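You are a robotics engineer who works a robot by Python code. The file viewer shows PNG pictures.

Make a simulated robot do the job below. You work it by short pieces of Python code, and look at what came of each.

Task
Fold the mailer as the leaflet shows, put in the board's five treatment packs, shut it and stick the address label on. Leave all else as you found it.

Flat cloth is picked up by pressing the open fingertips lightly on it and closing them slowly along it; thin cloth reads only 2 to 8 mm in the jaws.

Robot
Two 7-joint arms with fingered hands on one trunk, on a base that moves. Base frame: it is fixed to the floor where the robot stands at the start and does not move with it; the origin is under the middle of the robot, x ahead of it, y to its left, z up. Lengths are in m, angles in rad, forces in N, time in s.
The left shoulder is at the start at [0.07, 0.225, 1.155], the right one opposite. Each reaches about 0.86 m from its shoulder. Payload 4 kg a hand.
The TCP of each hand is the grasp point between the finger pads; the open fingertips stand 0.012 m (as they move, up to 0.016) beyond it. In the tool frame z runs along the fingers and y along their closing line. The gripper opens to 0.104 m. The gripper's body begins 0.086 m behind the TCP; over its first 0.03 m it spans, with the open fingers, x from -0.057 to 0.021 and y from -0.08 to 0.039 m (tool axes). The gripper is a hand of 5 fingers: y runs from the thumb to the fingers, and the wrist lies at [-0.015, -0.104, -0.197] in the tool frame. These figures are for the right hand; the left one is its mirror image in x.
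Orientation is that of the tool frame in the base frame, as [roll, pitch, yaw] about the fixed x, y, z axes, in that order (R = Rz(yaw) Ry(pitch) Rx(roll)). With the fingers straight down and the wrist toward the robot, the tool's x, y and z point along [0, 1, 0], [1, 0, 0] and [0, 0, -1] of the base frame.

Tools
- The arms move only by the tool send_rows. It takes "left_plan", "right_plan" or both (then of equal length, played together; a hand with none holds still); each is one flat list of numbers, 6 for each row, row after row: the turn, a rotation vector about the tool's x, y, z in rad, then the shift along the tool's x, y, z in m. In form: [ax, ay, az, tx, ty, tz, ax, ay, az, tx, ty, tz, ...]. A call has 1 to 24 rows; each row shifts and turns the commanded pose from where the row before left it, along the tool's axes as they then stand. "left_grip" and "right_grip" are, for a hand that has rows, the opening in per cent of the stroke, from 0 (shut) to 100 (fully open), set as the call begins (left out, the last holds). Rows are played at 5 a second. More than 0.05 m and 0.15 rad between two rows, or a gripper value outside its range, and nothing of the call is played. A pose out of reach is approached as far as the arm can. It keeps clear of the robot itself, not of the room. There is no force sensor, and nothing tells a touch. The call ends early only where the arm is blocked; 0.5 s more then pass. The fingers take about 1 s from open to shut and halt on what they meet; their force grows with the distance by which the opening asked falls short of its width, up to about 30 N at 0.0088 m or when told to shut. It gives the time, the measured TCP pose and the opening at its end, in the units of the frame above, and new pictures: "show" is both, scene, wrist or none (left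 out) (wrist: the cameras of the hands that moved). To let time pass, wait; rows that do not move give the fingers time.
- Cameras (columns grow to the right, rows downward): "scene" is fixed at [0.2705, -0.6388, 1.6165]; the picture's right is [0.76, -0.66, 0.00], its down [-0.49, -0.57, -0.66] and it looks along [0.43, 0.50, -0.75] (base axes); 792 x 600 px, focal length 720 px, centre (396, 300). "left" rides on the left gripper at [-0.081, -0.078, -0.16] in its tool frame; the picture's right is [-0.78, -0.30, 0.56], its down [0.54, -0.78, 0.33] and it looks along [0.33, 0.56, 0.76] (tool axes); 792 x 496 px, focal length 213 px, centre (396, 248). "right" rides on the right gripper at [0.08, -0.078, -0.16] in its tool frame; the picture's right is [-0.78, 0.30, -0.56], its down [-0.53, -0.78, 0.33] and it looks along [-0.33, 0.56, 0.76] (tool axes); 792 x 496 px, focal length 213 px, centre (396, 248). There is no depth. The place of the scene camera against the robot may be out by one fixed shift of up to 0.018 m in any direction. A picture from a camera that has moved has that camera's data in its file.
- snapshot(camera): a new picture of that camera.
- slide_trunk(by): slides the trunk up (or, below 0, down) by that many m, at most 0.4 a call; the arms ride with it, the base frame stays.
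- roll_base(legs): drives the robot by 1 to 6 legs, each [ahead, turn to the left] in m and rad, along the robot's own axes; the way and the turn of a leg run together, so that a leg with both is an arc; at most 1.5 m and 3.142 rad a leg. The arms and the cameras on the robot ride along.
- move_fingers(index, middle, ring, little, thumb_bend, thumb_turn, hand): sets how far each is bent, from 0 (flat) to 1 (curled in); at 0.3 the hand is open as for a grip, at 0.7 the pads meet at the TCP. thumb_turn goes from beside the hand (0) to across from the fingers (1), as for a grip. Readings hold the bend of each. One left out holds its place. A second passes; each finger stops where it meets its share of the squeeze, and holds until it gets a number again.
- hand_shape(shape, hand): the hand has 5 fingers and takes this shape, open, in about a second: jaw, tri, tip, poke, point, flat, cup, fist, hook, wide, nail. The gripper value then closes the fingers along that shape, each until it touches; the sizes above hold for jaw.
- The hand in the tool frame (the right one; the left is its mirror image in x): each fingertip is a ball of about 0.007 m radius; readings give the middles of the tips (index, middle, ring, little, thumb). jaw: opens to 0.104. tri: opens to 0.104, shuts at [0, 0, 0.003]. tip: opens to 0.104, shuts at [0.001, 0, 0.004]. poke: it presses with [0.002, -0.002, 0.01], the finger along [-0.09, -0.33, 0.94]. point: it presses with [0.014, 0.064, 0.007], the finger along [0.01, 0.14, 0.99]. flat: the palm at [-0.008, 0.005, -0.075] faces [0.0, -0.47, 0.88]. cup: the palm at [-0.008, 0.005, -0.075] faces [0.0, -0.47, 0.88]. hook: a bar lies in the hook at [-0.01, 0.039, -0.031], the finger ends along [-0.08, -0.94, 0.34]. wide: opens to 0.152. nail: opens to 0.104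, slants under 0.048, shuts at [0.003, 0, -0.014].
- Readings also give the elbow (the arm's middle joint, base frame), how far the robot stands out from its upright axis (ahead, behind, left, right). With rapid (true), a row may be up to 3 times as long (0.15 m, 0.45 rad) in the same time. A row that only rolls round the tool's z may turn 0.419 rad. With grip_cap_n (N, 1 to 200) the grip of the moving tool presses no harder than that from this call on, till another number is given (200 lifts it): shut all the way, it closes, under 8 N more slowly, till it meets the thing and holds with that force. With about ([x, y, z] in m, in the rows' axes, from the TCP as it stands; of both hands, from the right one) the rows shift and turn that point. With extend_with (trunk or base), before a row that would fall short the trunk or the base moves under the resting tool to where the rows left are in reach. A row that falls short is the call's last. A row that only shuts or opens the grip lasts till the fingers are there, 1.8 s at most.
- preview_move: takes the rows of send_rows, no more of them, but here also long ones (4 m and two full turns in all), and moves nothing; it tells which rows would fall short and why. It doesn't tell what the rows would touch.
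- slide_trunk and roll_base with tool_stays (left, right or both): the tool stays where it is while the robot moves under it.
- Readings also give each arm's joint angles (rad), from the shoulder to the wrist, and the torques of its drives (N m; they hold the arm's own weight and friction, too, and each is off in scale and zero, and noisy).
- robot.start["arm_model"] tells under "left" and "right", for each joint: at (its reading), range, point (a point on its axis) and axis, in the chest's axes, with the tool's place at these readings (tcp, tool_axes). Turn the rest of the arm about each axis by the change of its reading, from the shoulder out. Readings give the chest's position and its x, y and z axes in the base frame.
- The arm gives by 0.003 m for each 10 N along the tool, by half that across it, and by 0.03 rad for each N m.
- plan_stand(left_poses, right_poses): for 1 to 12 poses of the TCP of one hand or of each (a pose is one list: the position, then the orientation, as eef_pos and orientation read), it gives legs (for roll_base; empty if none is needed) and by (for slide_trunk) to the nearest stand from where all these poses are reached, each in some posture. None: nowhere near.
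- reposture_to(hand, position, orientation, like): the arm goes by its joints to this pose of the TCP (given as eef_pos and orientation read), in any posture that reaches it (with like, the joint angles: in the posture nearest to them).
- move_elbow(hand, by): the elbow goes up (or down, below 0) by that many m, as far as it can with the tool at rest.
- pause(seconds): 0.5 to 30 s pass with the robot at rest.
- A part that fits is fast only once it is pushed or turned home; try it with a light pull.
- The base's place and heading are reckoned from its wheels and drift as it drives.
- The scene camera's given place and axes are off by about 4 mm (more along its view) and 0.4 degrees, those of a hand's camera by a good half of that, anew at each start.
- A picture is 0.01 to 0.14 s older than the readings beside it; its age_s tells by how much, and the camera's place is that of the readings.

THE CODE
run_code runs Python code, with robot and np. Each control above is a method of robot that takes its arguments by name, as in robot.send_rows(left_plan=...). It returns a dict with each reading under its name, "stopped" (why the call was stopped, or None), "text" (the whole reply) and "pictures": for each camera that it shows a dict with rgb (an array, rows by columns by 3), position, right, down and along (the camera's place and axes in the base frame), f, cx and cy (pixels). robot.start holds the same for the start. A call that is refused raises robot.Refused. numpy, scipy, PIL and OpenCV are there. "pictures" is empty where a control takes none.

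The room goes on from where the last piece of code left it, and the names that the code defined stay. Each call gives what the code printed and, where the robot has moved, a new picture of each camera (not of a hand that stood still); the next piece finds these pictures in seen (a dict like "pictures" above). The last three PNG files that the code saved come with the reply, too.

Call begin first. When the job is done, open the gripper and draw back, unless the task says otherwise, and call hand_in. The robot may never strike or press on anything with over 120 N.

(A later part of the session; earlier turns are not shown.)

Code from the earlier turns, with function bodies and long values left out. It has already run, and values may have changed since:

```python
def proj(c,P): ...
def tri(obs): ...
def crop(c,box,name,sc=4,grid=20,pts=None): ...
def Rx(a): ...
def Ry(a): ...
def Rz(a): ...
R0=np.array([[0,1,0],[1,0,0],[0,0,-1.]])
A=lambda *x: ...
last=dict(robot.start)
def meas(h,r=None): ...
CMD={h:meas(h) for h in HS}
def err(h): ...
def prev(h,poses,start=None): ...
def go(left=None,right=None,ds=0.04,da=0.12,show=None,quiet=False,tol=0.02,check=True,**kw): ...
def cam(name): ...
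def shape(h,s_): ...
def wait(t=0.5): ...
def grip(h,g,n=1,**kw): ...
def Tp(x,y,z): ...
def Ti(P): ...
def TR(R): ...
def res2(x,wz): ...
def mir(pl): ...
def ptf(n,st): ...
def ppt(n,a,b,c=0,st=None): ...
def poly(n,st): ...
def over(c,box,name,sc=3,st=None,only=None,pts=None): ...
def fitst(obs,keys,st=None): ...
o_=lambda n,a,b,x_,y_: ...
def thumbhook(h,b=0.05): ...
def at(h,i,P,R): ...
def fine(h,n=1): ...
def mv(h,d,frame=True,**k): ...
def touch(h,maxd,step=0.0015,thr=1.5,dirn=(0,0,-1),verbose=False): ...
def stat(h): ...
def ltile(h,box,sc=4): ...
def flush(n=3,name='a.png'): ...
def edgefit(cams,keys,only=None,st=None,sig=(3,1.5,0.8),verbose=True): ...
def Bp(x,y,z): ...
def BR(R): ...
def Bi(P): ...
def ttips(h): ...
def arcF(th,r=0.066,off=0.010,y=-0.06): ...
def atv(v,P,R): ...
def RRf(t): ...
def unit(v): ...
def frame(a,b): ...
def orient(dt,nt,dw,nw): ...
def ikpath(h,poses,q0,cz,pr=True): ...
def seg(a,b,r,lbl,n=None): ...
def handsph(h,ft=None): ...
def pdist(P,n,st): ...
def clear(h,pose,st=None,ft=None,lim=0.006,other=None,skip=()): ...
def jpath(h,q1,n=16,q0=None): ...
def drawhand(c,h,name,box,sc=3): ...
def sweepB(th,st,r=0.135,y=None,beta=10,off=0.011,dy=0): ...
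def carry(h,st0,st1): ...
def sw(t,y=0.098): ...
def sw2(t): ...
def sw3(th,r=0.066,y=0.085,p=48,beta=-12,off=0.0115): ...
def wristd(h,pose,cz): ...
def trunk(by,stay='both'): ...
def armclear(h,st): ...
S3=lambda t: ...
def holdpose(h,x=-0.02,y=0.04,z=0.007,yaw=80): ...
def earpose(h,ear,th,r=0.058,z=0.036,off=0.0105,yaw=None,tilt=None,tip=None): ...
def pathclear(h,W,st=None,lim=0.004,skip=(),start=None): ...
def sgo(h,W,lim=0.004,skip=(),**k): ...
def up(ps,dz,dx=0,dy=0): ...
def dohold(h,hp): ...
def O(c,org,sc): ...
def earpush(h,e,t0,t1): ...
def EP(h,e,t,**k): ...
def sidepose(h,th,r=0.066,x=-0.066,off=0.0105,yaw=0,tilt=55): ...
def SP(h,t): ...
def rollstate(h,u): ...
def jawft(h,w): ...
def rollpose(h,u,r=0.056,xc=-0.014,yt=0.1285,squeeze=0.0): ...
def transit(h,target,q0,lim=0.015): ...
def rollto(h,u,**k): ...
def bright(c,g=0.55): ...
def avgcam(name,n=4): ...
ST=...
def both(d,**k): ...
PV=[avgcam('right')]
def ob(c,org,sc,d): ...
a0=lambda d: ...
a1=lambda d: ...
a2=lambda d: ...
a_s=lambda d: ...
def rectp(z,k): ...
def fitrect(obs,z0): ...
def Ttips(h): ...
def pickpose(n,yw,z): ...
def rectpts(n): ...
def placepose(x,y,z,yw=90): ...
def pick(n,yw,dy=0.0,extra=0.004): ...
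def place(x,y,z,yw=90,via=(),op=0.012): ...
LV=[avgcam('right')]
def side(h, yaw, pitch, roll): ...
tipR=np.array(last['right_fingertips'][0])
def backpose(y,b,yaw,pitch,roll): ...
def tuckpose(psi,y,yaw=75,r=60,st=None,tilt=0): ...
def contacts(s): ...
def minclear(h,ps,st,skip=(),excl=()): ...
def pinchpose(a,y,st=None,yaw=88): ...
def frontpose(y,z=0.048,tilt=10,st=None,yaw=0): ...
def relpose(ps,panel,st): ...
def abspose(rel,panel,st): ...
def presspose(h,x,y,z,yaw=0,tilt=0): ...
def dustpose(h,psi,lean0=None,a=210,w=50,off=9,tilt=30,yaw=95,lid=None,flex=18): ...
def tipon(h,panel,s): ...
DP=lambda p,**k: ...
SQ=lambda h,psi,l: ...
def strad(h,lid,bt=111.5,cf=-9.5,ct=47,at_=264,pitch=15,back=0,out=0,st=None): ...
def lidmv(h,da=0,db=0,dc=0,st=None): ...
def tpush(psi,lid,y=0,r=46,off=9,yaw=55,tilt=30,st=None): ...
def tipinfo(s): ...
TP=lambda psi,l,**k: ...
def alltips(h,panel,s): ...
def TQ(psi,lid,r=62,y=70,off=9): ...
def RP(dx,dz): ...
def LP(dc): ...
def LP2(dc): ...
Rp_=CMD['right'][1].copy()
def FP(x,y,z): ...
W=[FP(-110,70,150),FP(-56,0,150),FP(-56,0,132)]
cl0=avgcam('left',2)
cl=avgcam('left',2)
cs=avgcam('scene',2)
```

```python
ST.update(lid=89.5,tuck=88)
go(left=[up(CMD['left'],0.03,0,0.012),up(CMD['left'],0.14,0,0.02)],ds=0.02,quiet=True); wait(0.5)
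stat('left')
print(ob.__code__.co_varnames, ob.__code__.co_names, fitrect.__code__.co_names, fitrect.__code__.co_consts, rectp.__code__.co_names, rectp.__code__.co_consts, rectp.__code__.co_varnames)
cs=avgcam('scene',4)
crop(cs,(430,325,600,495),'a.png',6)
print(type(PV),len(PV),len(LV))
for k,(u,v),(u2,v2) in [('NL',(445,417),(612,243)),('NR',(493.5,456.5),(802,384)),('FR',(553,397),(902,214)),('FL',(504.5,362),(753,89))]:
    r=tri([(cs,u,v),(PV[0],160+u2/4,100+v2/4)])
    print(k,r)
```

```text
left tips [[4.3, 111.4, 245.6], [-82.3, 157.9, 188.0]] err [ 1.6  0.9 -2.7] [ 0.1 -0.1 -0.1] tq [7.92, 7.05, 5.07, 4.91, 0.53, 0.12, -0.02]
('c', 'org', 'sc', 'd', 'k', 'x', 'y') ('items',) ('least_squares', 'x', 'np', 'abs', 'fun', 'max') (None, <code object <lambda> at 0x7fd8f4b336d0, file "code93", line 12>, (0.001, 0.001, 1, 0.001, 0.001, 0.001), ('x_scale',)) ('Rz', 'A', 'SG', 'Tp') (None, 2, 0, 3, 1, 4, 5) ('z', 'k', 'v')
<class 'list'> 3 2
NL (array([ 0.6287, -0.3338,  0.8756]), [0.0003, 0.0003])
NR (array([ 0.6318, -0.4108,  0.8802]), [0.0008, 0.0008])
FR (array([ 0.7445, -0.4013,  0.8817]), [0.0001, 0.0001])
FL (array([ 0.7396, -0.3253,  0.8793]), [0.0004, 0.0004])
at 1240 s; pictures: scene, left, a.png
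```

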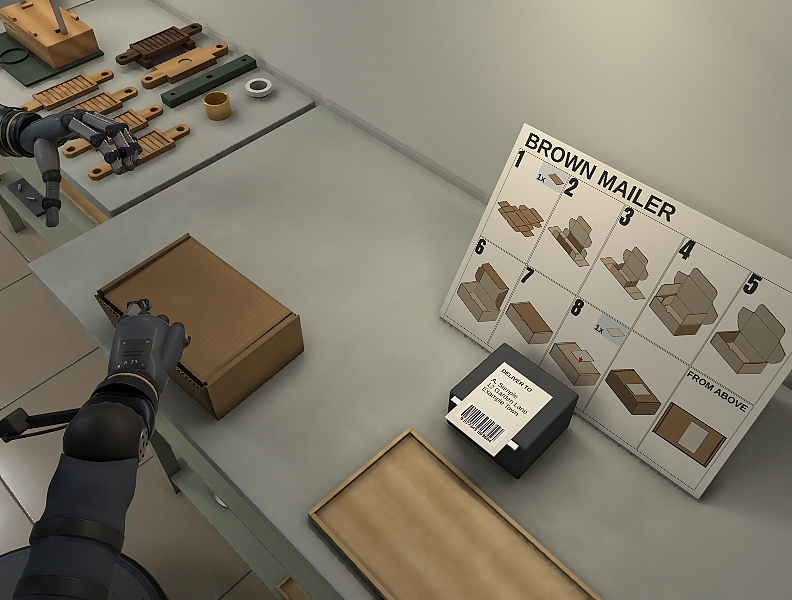

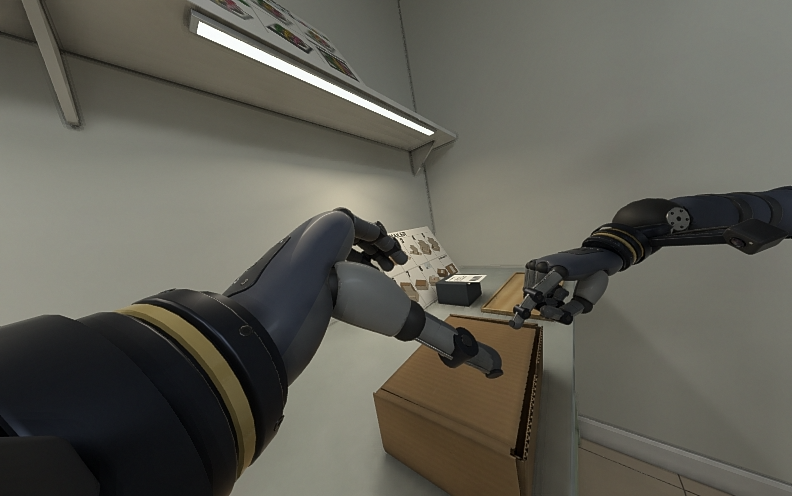

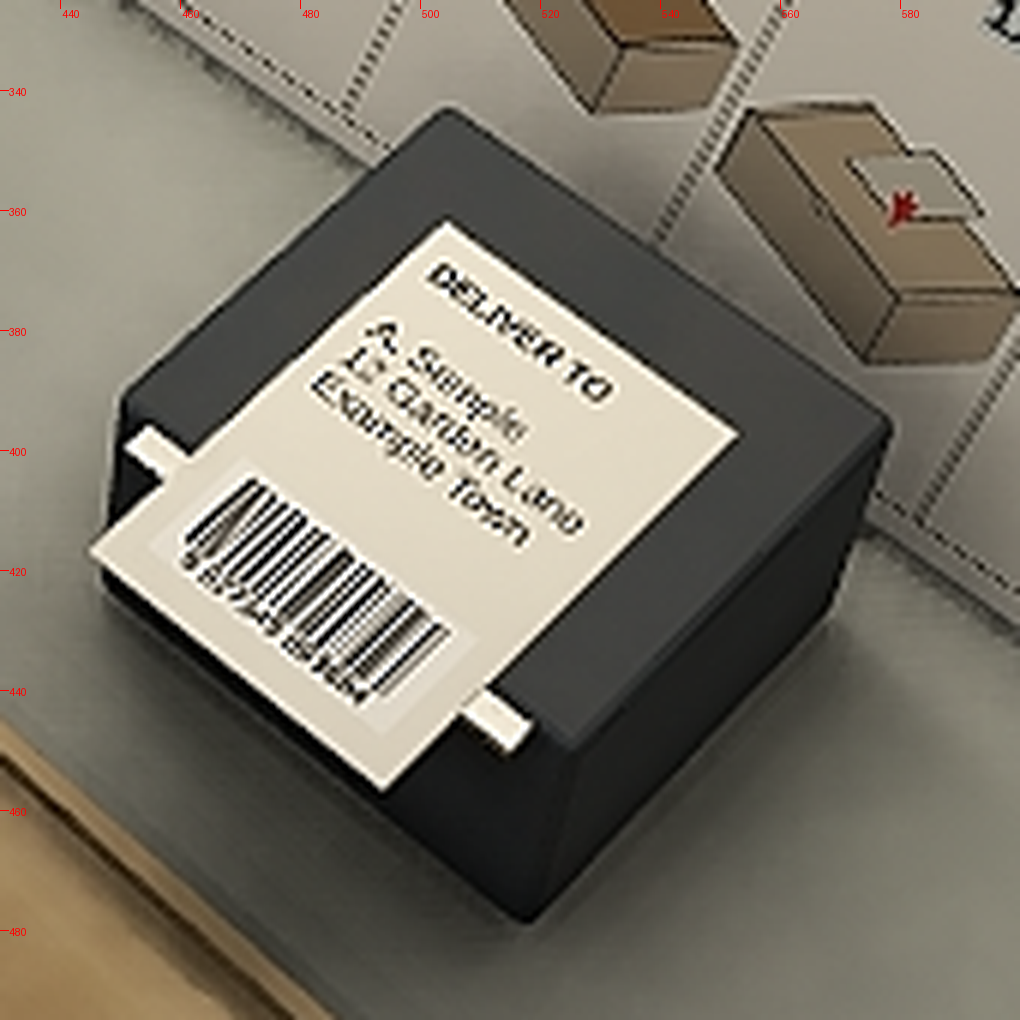

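```python
LO=A(0.630,-0.372,0.879); LY=4.5
def LR(tilt=60,yaw=0,roll=0): return Rz(LY+yaw)@Rx(roll)@Ry(-tilt)@R0
def Lp(x,y,z): return LO+Rz(LY)@A(x,y,z)/1000
print(np.round(LR(),2))
c0=CMD['right']
W=[up(c0,0.05,0,-0.03),(A(0.47,-0.2,1.02),Rz(30)@Ry(-40)@R0),(Lp(-110,0,90),LR(55))]
cz=last['chest position'][2]; print(cz,[round(wristd('right',w,cz),3) for w in W+[(Lp(10,0,5),LR(60))]])
print(prev('right',W+[(Lp(-40,0,10),LR(60)),(Lp(10,0,5),LR(60)),(Lp(60,0,100),LR(45))]))
sgo('right',W); shape('right','tri'); grip('right',30); wait(0.5); stat('right'); print(last['right_fingertips'],last['right_gripper_width'],np.round(last['right_joint angles'],2))
```

```text
[[-0.08  0.5   0.86]
 [ 1.    0.04  0.07]
 [ 0.    0.87 -0.5 ]]
1.2651 [np.float64(0.306), np.float64(0.294), np.float64(0.401), np.float64(0.541)]
every row is in reach
right fingertips at the last pose, as now bent (base frame): [[0.732, -0.351, 1.022], [0.645, -0.38, 1.014], [0.641, -0.396, 1.017], [0.638, -0.408, 1.019], [0.691, -0.349, 1.02]]
right tips [[-10.8, -388.0, 181.0], [-37.3, -396.1, 144.7]] err [-0.3 -2.  -3. ] [ 0.1 -0.2  0.2] tq [4.23, 7.86, 3.59, 4.42, -0.02, 0.93, -0.07]
[[0.009, 0.0217, 0.004], [-0.0085, 0.0229, 0.0041], [-0.024, -0.0072, -0.0555], [-0.0361, -0.0079, -0.0625], [-0.0004, -0.023, 0.0034]] 0.032 [-0.38  0.65  0.16  1.9   0.59  0.06  0.08]
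at 1246 s; pictures: scene, right
```

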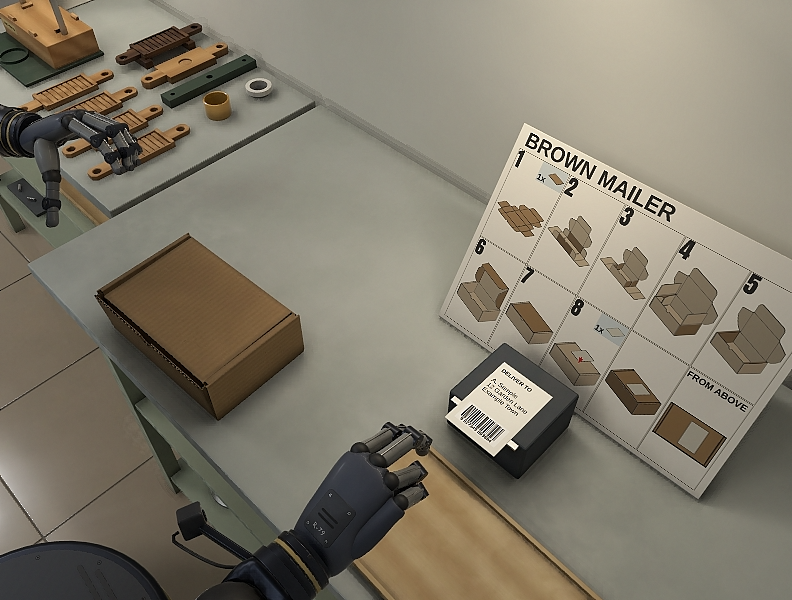

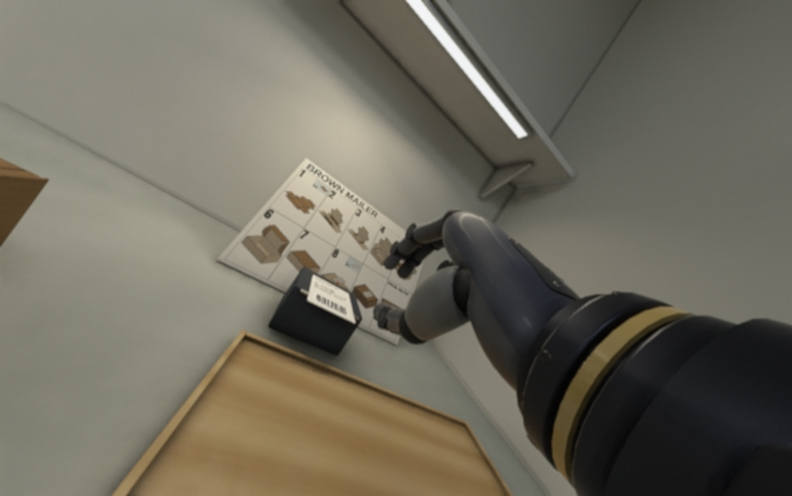

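```python
cl=cam('left'); print(np.round(Ti(cl['position']),3), np.round(Ti(LO),3), np.round(Ti(CMD['left'][0]),3))
print(Ttips('left'))
c0=CMD['left']
d=Tp(0.0,-0.10,0.19)-cl['position']
W=[(c0[0]+A(d[0],d[1],0.0),c0[1]),(c0[0]+d,c0[1])]
print(np.round(Ti(W[1][0]),3),[round(wristd('left',w,cz),3) for w in W], clear('left',W[1],lim=0.04,other=(meas('right'),)))
print(prev('left',W))
```

```text
[-0.185  0.243  0.272] [ 0.051 -0.424  0.079] [-0.062  0.099  0.225]
[[ -48.5   83.3  245.1]
 [ -32.2   89.2  237.9]
 [ -19.3   98.   234.3]
 [  -6.1  111.5  235.3]
 [-137.2  125.8  187.5]]
[ 0.124 -0.244  0.143] [np.float64(0.619), np.float64(0.653)] {'wrist/B': 32, 'wrist/lid': 30}
left hand would fall short: row 2 (row 2: the arm is stretched; short by 0.029 m and 0.0 rad; the last pose is in reach with the trunk moved by -0.05 m; with extend_with the robot looks for a place from which the rows are in reach)
left fingertips at the last pose, as now bent (base frame): [[0.698, -0.2, 0.964], [0.713, -0.193, 0.957], [0.726, -0.184, 0.953], [0.737, -0.168, 0.954], [0.606, -0.166, 0.907]]
at 1246 s; pictures: scene
```

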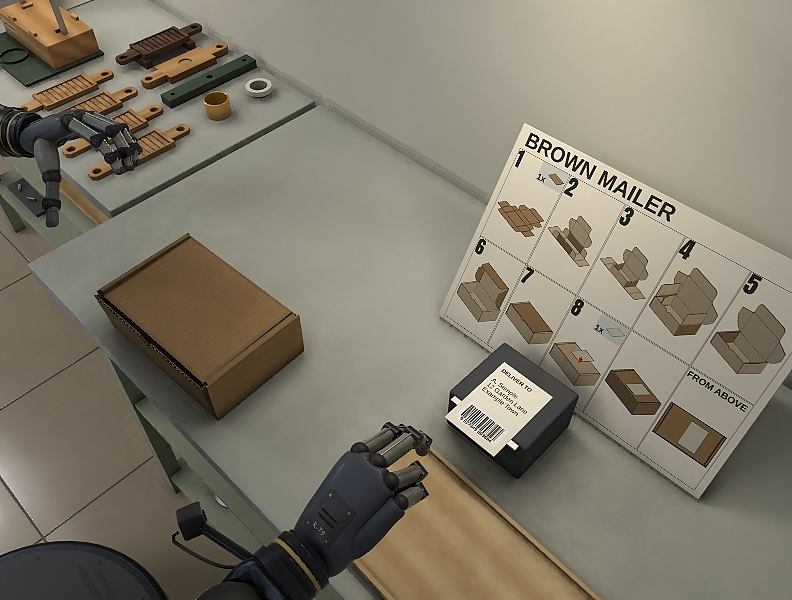

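```python
def BRt(tilt,yaw=0): return BR(Rz(yaw)@Ry(-tilt)@R0)
for tilt in (60,45,30):
    W=[(Bp(-0.05,-0.2,0.2),BRt(tilt)),(Bp(-0.05,-0.02,0.2),BRt(tilt)),(Bp(-0.04,-0.02,0.11),BRt(tilt)),(Bp(-0.10,-0.02,0.11),BRt(tilt))]
    print(tilt,[round(wristd('right',w,cz),3) for w in W]); prev('right',W)
d=Tp(-0.07,-0.10,0.20)-cl['position']
W=[(c0[0]+A(d[0],d[1],0.0),c0[1]),(c0[0]+d,c0[1])]
print([round(wristd('left',w,cz),3) for w in W], clear('left',W[1],lim=0.04,other=(meas('right'),)))
print(prev('left',W))
```

```text
60 [np.float64(0.315), np.float64(0.346), np.float64(0.421), np.float64(0.398)]
45 [np.float64(0.277), np.float64(0.312), np.float64(0.381), np.float64(0.353)]
30 [np.float64(0.261), np.float64(0.298), np.float64(0.357), np.float64(0.323)]
[np.float64(0.561), np.float64(0.594)] {'wrist/lid': 32}
every row is in reach
left fingertips at the last pose, as now bent (base frame): [[0.629, -0.206, 0.974], [0.643, -0.199, 0.967], [0.656, -0.19, 0.963], [0.667, -0.174, 0.964], [0.537, -0.172, 0.916]]
at 1246 s; pictures: scene
```

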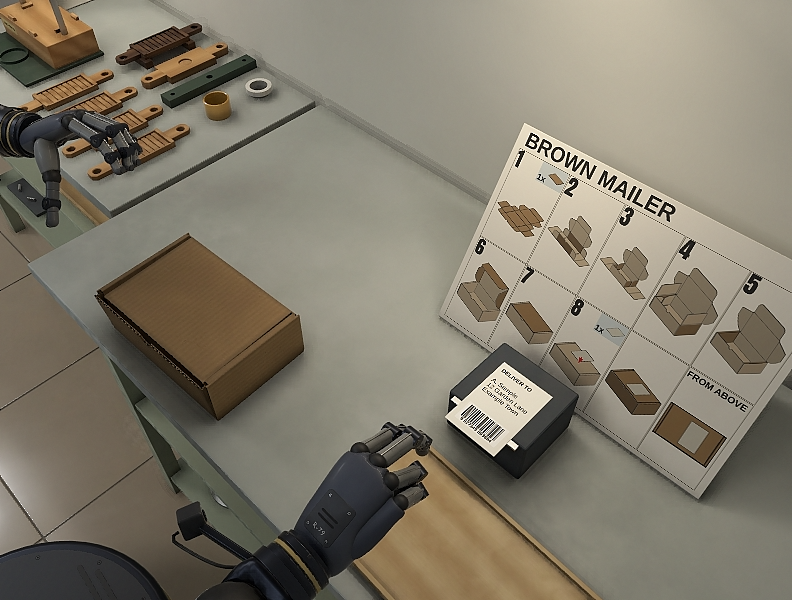

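```python
LW0=CMD['left']
sgo('left',W); wait(0.6)
cl=avgcam('left',4); LV2=[cl]
u,v=proj(cl,Lp(50,0,0)); print(u,v)
crop(cl,(int(u)-70,int(v)-55,int(u)+70,int(v)+65),'a.png',8)
print(int(u)-70,int(v)-55)
```

```text
452.10595136673714 293.0089640385154
382 238
at 1249 s; pictures: scene, left, a.png
```

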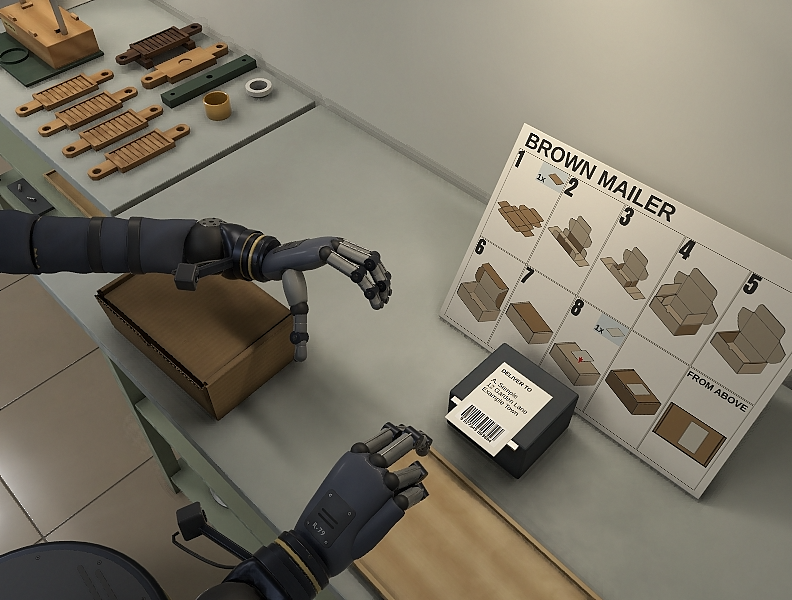

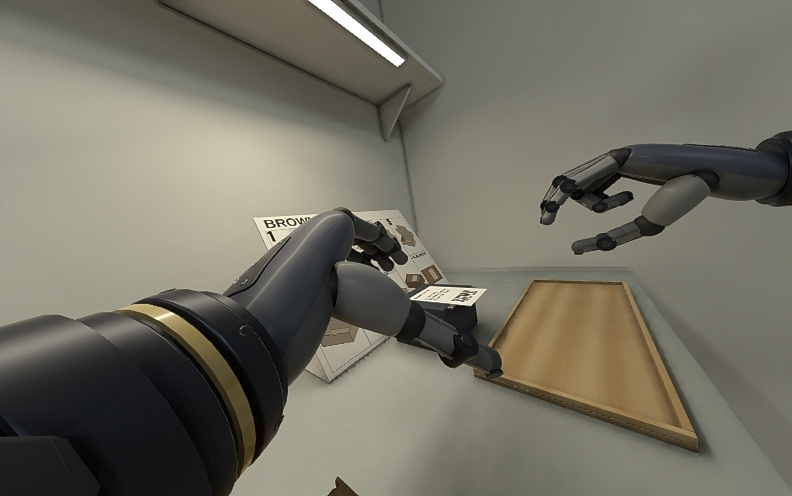

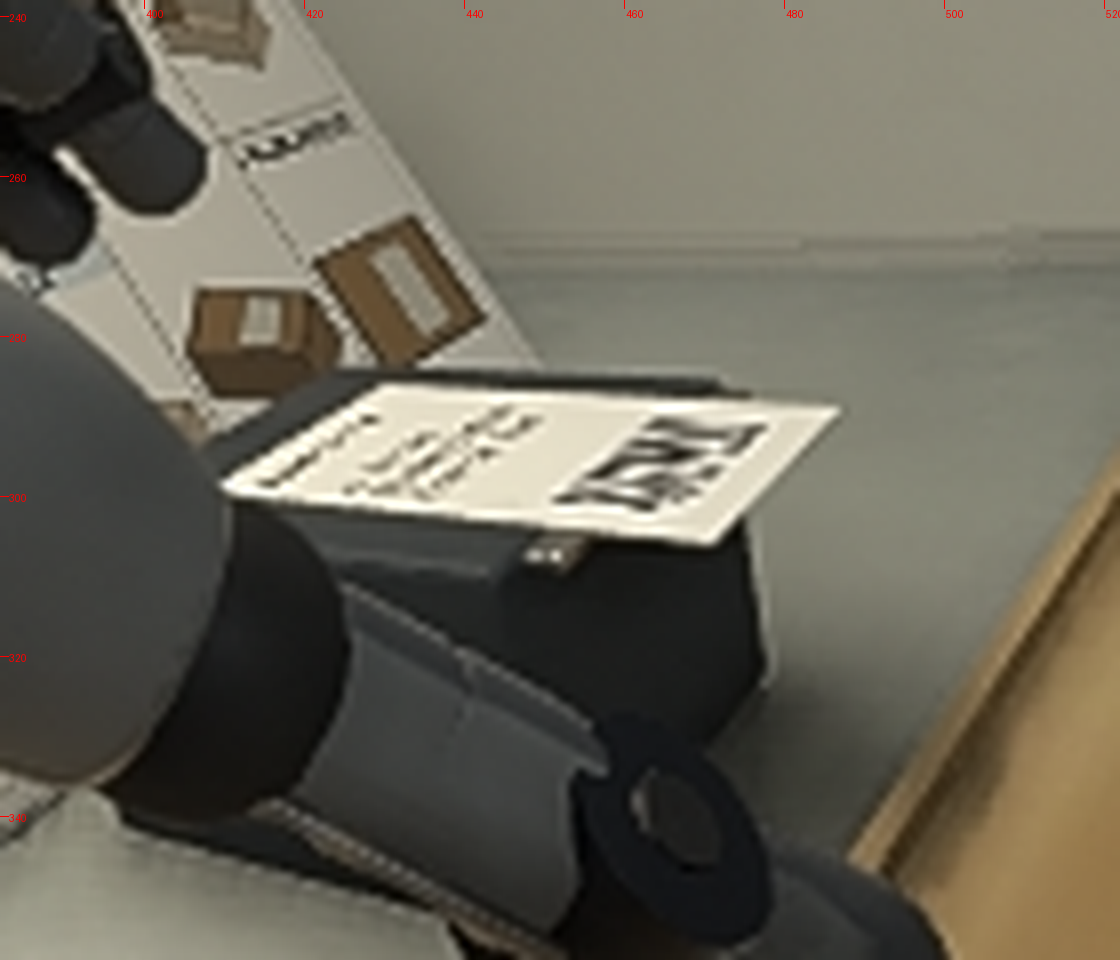

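```python
S6=lambda x,y:(cs,430+x/6,325+y/6)
L8=lambda x,y:(LV2[0],382+x/8,238+y/8)
P4=lambda x,y:(PV[0],160+x/4,100+y/4)
LC={}
for k,a,b,c in [('NL',(88,552),(716,546),(612,243)),('NR',(383,792),(843,407),(802,384)),('FR',(739,434),(380,384),(902,214)),('FL',(446,222),(221,490),(753,89))]:
    r=tri([S6(*a),L8(*b),P4(*c)]); LC[k]=r[0]
    print(k,r, np.round(Rz(-LY)@(r[0]-LO)*1000,1))
r=tri([S6(122,447),L8(562,566)]); print('bar near-left',r,np.round(Rz(-LY)@(r[0]-LO)*1000,1))
r=tri([S6(121,400),L8(497,572)]); print('disp top near-left',r,np.round(Rz(-LY)@(r[0]-LO)*1000,1))
shape('left','point'); wait(0.5)
cl=avgcam('left',4); LV2.append(cl)
crop(cl,(382,238,522,368),'a.png',8)
cr=avgcam('right',4); RV2=[cr]
crop(cr,(250,240,400,370),'b.png',7)
```

```text
NL (array([ 0.6288, -0.3336,  0.8755]), [0.0004, 0.0002, 0.0002]) [ 1.8 38.4 -3.5]
NR (array([ 0.6353, -0.4103,  0.8759]), [0.0013, 0.0013, 0.0013]) [  2.3 -38.6  -3.1]
FR (array([ 0.7496, -0.4001,  0.8768]), [0.0019, 0.0013, 0.0015]) [117.1 -37.4  -2.2]
FL (array([ 0.7408, -0.3246,  0.8773]), [0.0002, 0.0009, 0.0011]) [114.2  38.5  -1.7]
bar near-left (array([ 0.6519, -0.3193,  0.8738]), [0.0004, 0.0004]) [25.9 50.8 -5.2]
disp top near-left (array([ 0.6598, -0.3109,  0.8745]), [0.0009, 0.0009]) [34.5 58.5 -4.5]
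at 1251 s; pictures: scene, left, a.png, b.png
```

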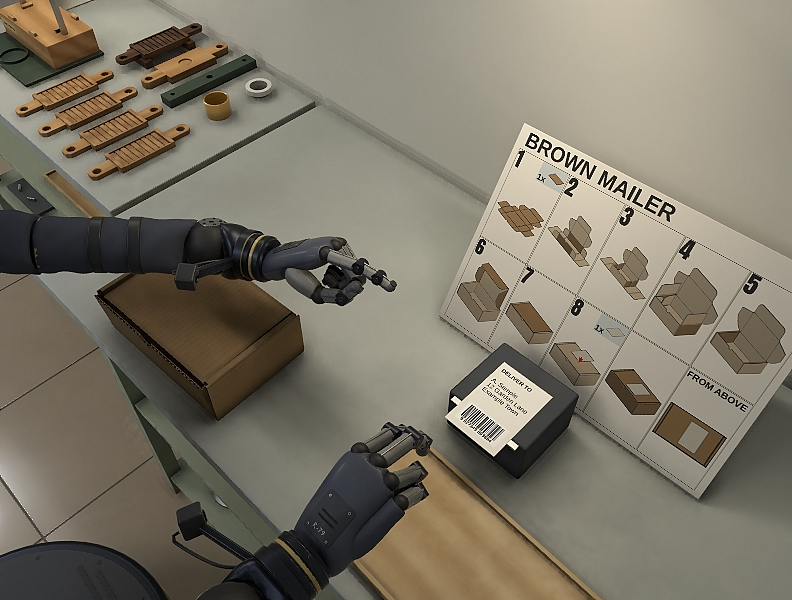

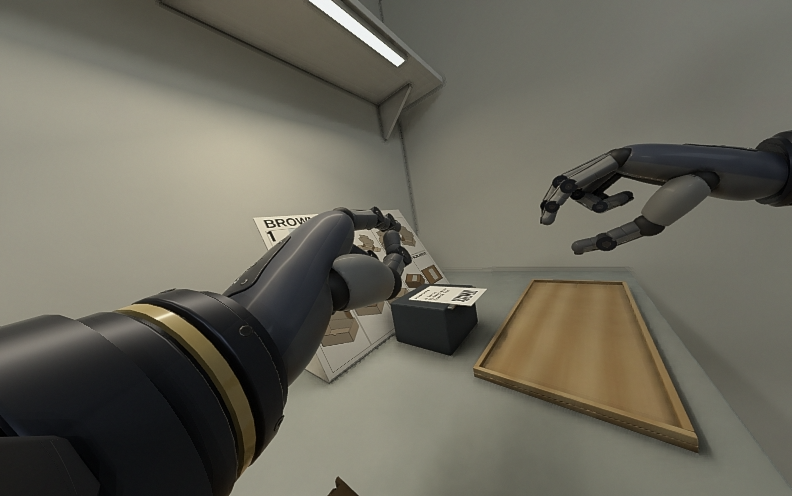

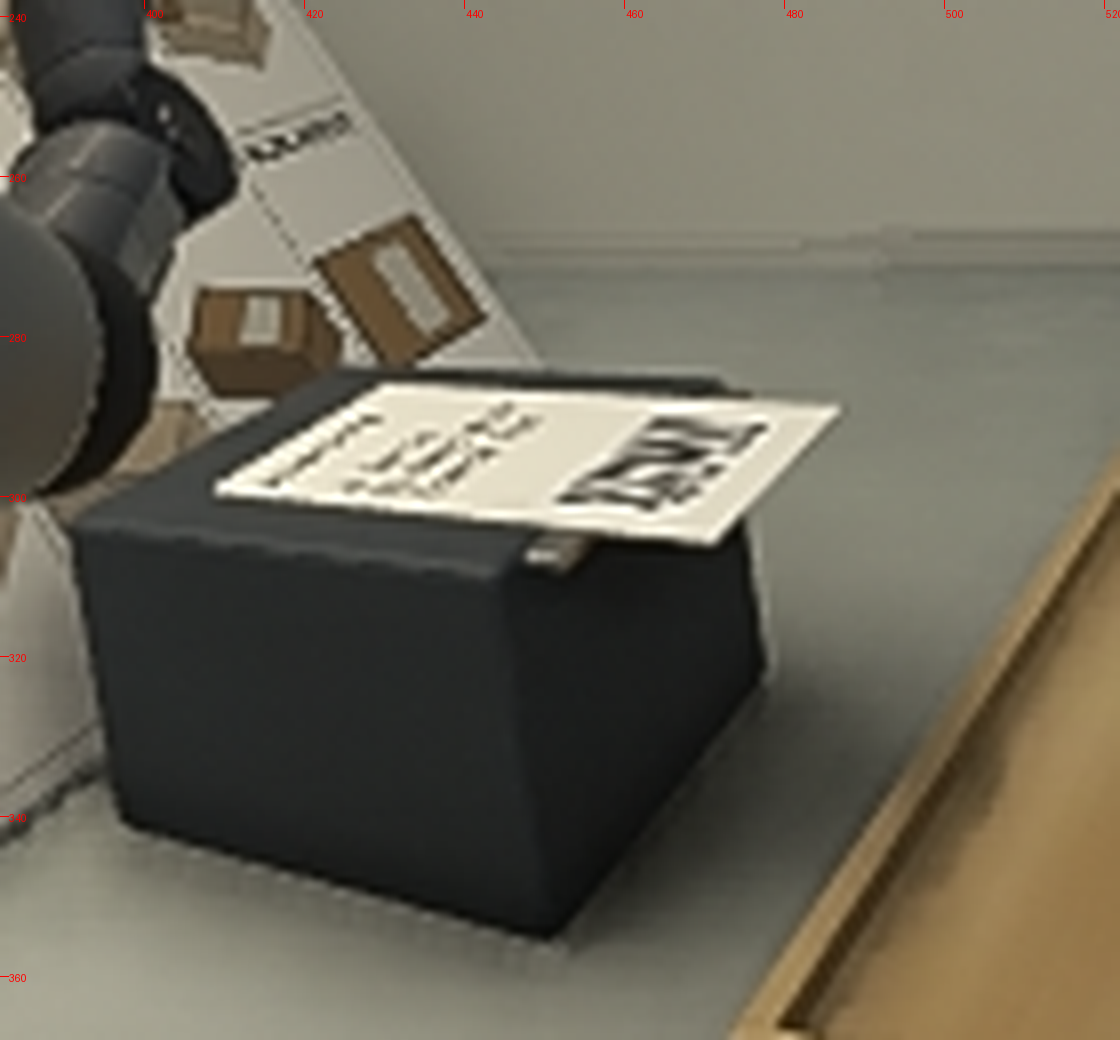

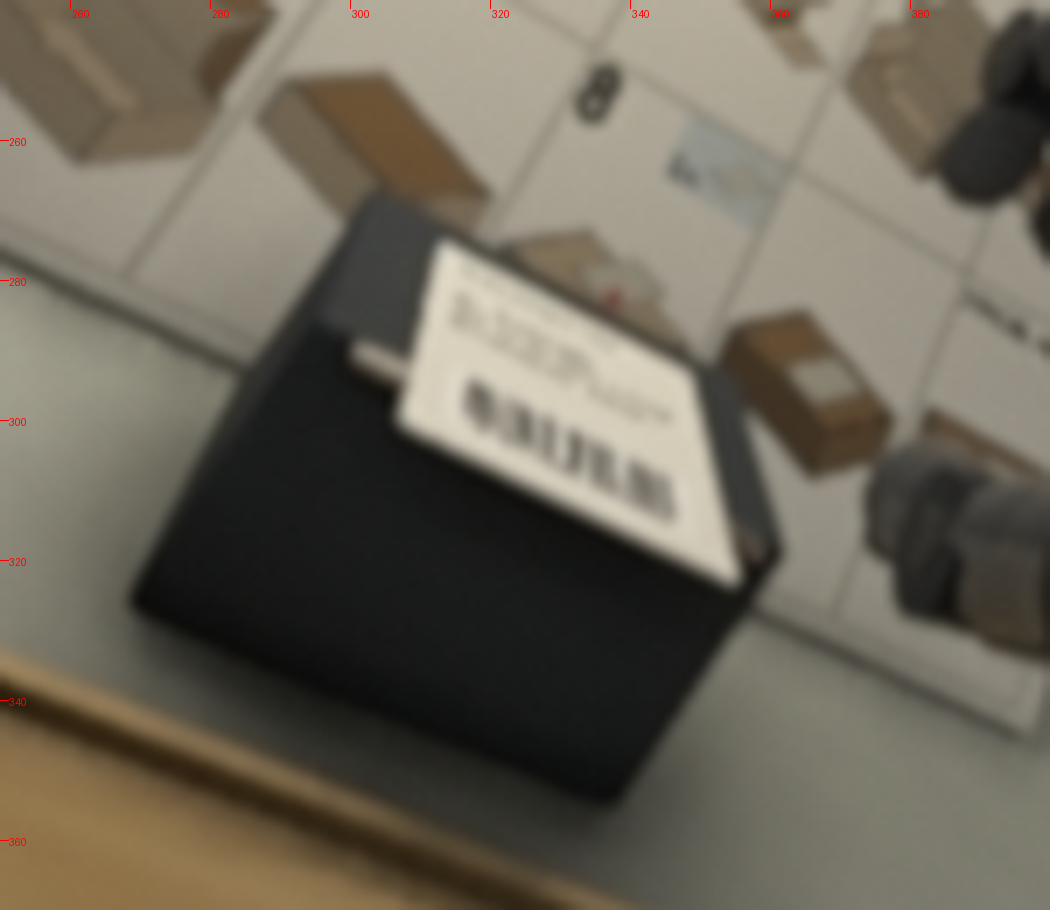

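```python
LO=Lp(2,0,-3.3); LY=4.7
def Li(P): return np.round(Rz(-LY)@(np.array(P)-LO)*1000,1)
def Ltips(h='right'):
    P,R=meas(h); return np.array([Li(P+R@np.array(t)) for t in last[h+'_fingertips']])
W=[(Lp(-70,0,30),LR(62)),(Lp(-30,0,3),LR(64))]
print(prev('right',W+[(Lp(12,0,3),LR(64)),(Lp(60,0,100),LR(64))]))
sgo('right',W); wait(0.5); fine('right'); wait(0.5); stat('right'); print(Ltips())
cl=avgcam('left',2); cr=avgcam('right',2)
P,R=meas('right')
crop(cl,(382,218,682,388),'a.png',4,pts=[P+R@np.array(t) for t in last['right_fingertips']]+list(LC.values()))
crop(cr,(250,190,480,400),'b.png',5,pts=[P+R@np.array(t) for t in last['right_fingertips']]+list(LC.values()))
```

```text
every row is in reach
right fingertips at the last pose, as now bent (base frame): [[0.704, -0.357, 0.993], [0.706, -0.375, 0.994], [0.641, -0.395, 0.993], [0.635, -0.408, 0.995], [0.684, -0.367, 0.952]]
right tips [[70.2, -389.9, 97.2], [49.7, -398.2, 57.2]] err [1.4 0.5 1.2] [ 0.1 -0.   0.1] tq [8.49, 7.53, 2.8, 4.07, 0.02, 0.95, -0.06]
[[-15.6   9.5  22. ]
 [-14.9  -8.   23. ]
 [-81.7 -23.6  22. ]
 [-88.3 -35.7  24.4]
 [-35.7   0.1 -18. ]]
at 1255 s; pictures: scene, right, a.png, b.png
```

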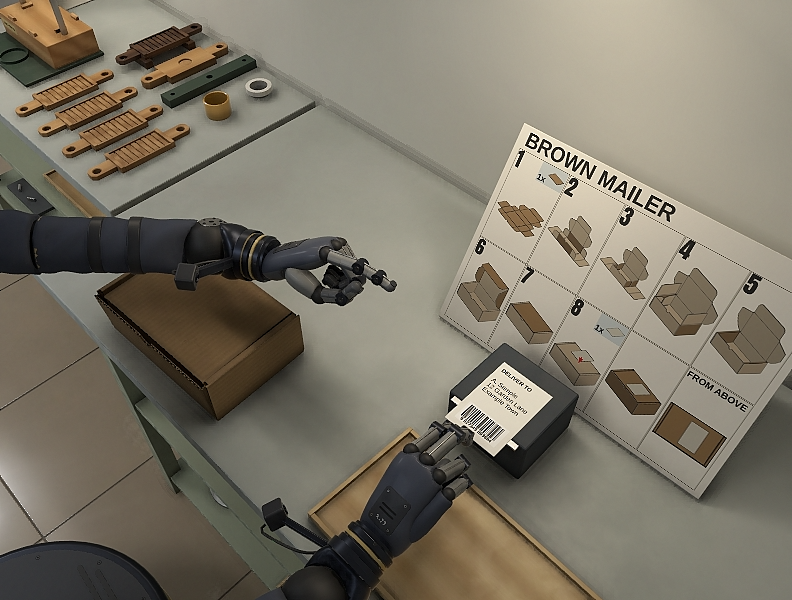

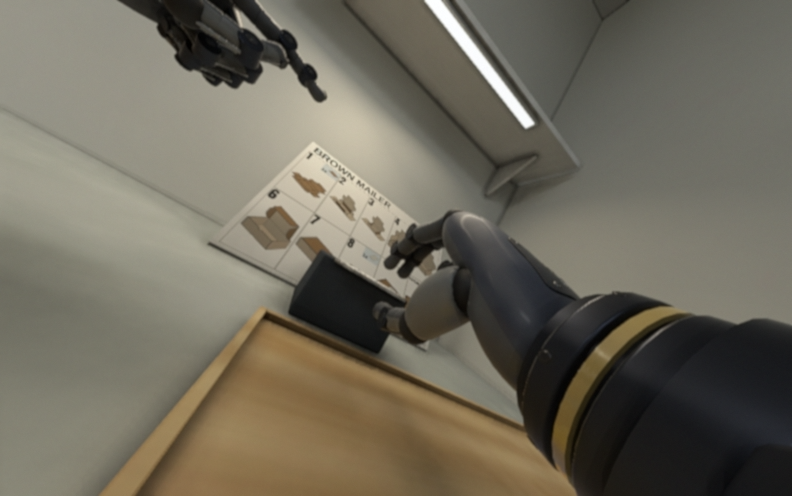

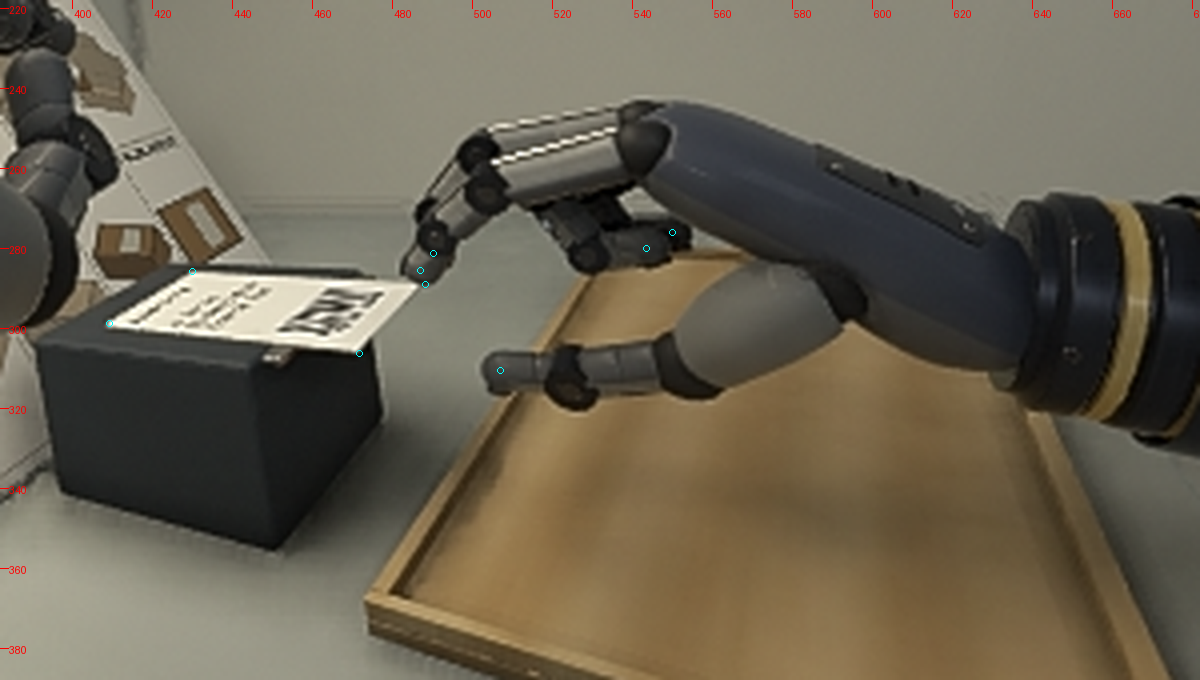

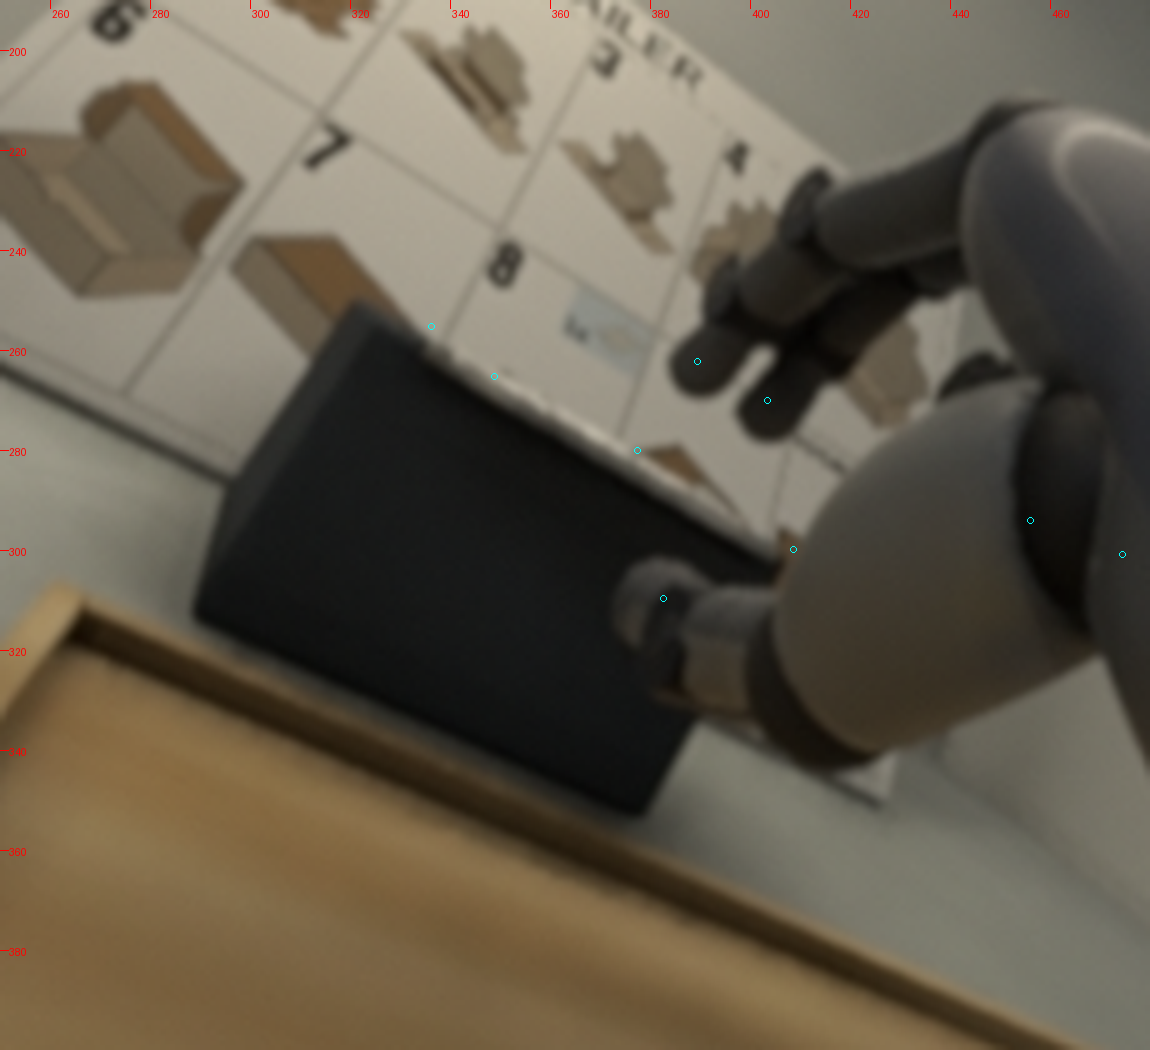

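```python
go(right=[(Lp(0,0,2),LR(64)),(Lp(10,0,2),LR(64))],ds=0.008,quiet=True); wait(0.6); stat('right'); print(Ltips())
grip('right',12); wait(0.6); print(Ltips(), last['right_gripper_width'])
cl=avgcam('left',2); cr=avgcam('right',2)
P,R=meas('right')
crop(cl,(400,240,560,350),'a.png',7,pts=[P+R@np.array(t) for t in last['right_fingertips']]+list(LC.values()))
crop(cr,(280,200,480,380),'b.png',5,pts=[P+R@np.array(t) for t in last['right_fingertips']]+list(LC.values()))
```

```text
right tips [[112.9, -390.5, 96.6], [92.4, -398.9, 56.6]] err [4.  1.9 1.6] [ 0.1 -0.   0.1] tq [10.26, 7.49, 2.69, 4.17, 0.06, 0.89, -0.09]
[[ 27.1  10.9  21.4]
 [ 27.7  -6.6  22.4]
 [-39.  -22.2  21.4]
 [-45.6 -34.3  23.8]
 [  7.    1.5 -18.6]]
[[ 23.9  11.1  13.2]
 [ 23.6  -6.9  14.4]
 [-39.1 -23.2  21. ]
 [-44.9 -34.6  23.6]
 [ 10.4   1.5  -9.9]] 0.0113
at 1259 s; pictures: scene, right, a.png, b.png
```

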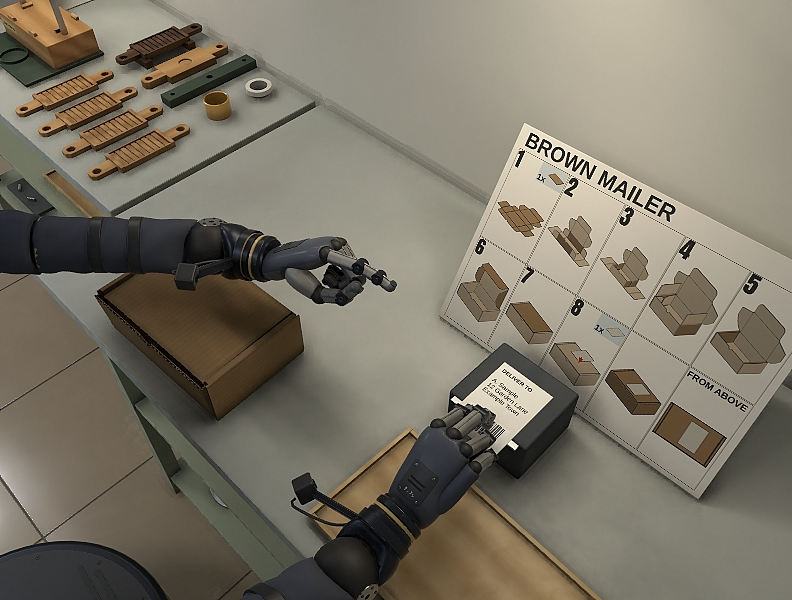

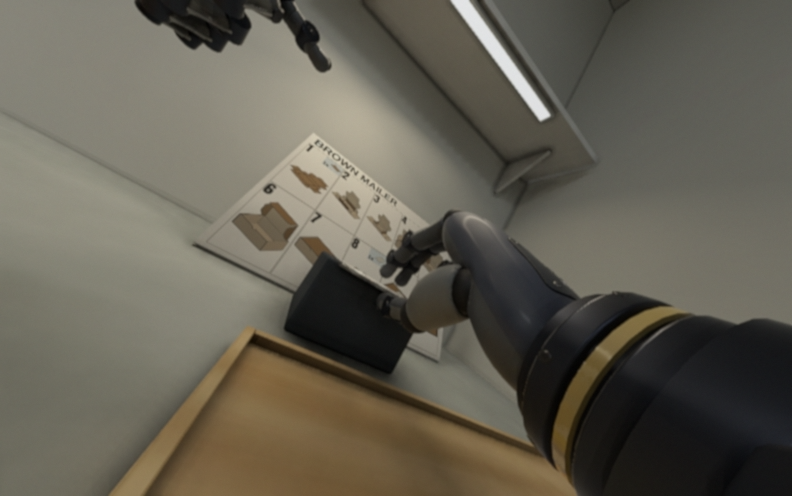

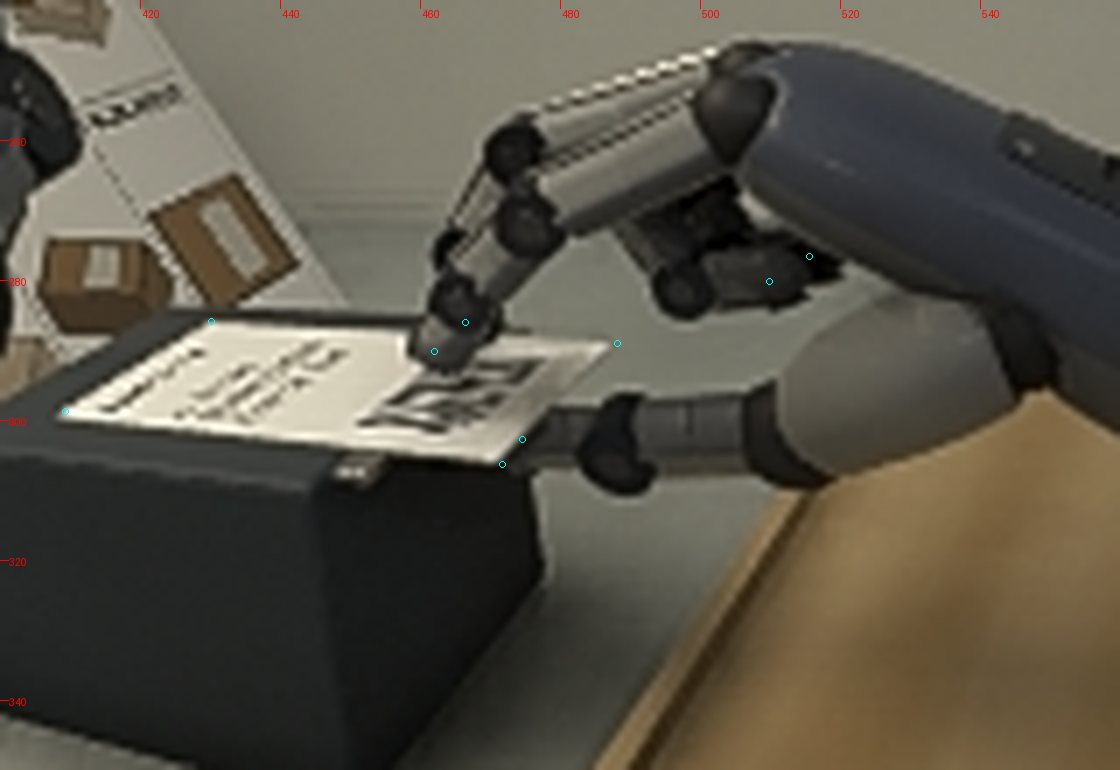

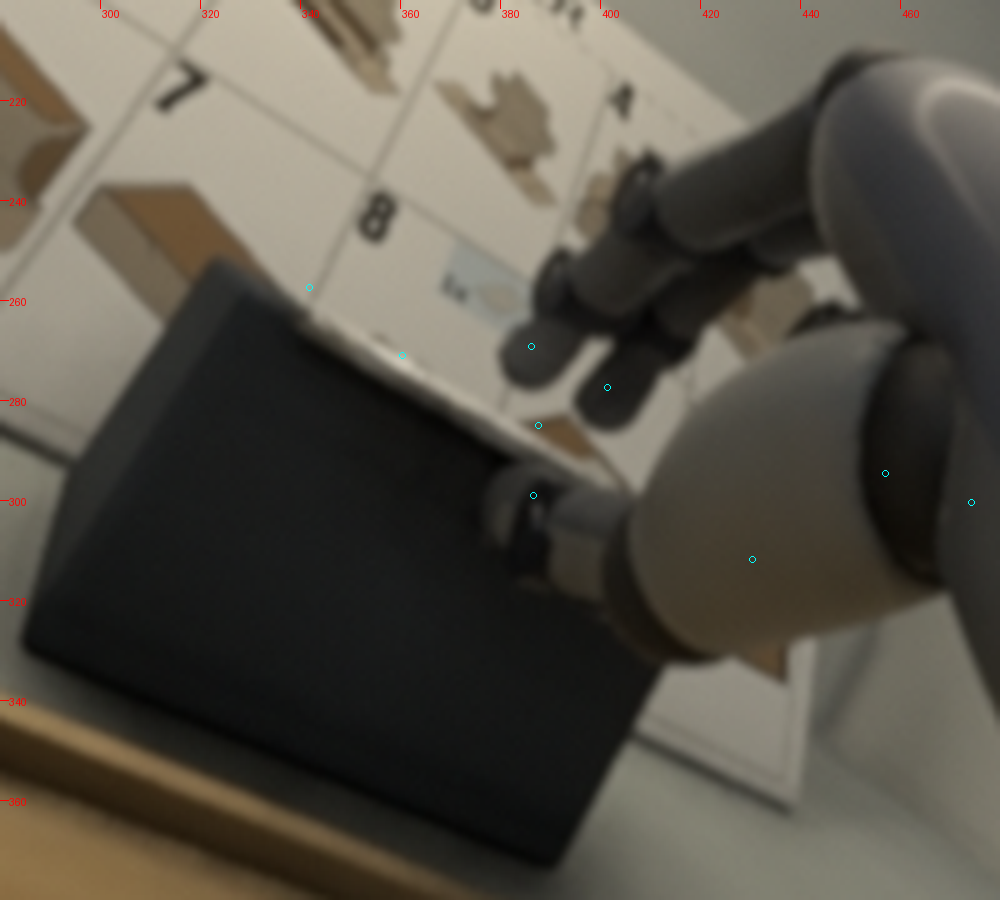

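```python
grip('right',0,n=2,grip_cap_n=14); wait(0.8); stat('right'); print(Ltips(), last['right_gripper_width'], last['right_fingertips'])
cl=avgcam('left',2); cr=avgcam('right',2); cs=avgcam('scene',2)
crop(cl,(400,240,560,350),'a.png',7)
crop(cr,(280,200,480,380),'b.png',5)
crop(cs,(410,325,600,515),'c.png',5)
```

```text
right tips [[104.8, -389.1, 82.5], [98.7, -397.6, 72.6]] err [3.3 2.2 2.6] [ 0.2 -0.5  0. ] tq [8.55, 6.43, 1.68, 3.01, -0.12, 0.2, -0.16]
[[ 18.9  12.    7.3]
 [ 19.4  -5.1   9.1]
 [-47.3 -22.5  26.8]
 [-51.9 -33.2  27.8]
 [ 13.2   3.1  -2.6]] 0.0001 [[0.0097, 0.0048, 0.0039], [-0.0073, 0.0067, 0.0035], [-0.0247, -0.006, -0.0643], [-0.0354, -0.007, -0.0689], [0.0008, -0.0065, 0.003]]
at 1261 s; pictures: scene, right, a.png, b.png, c.png
```

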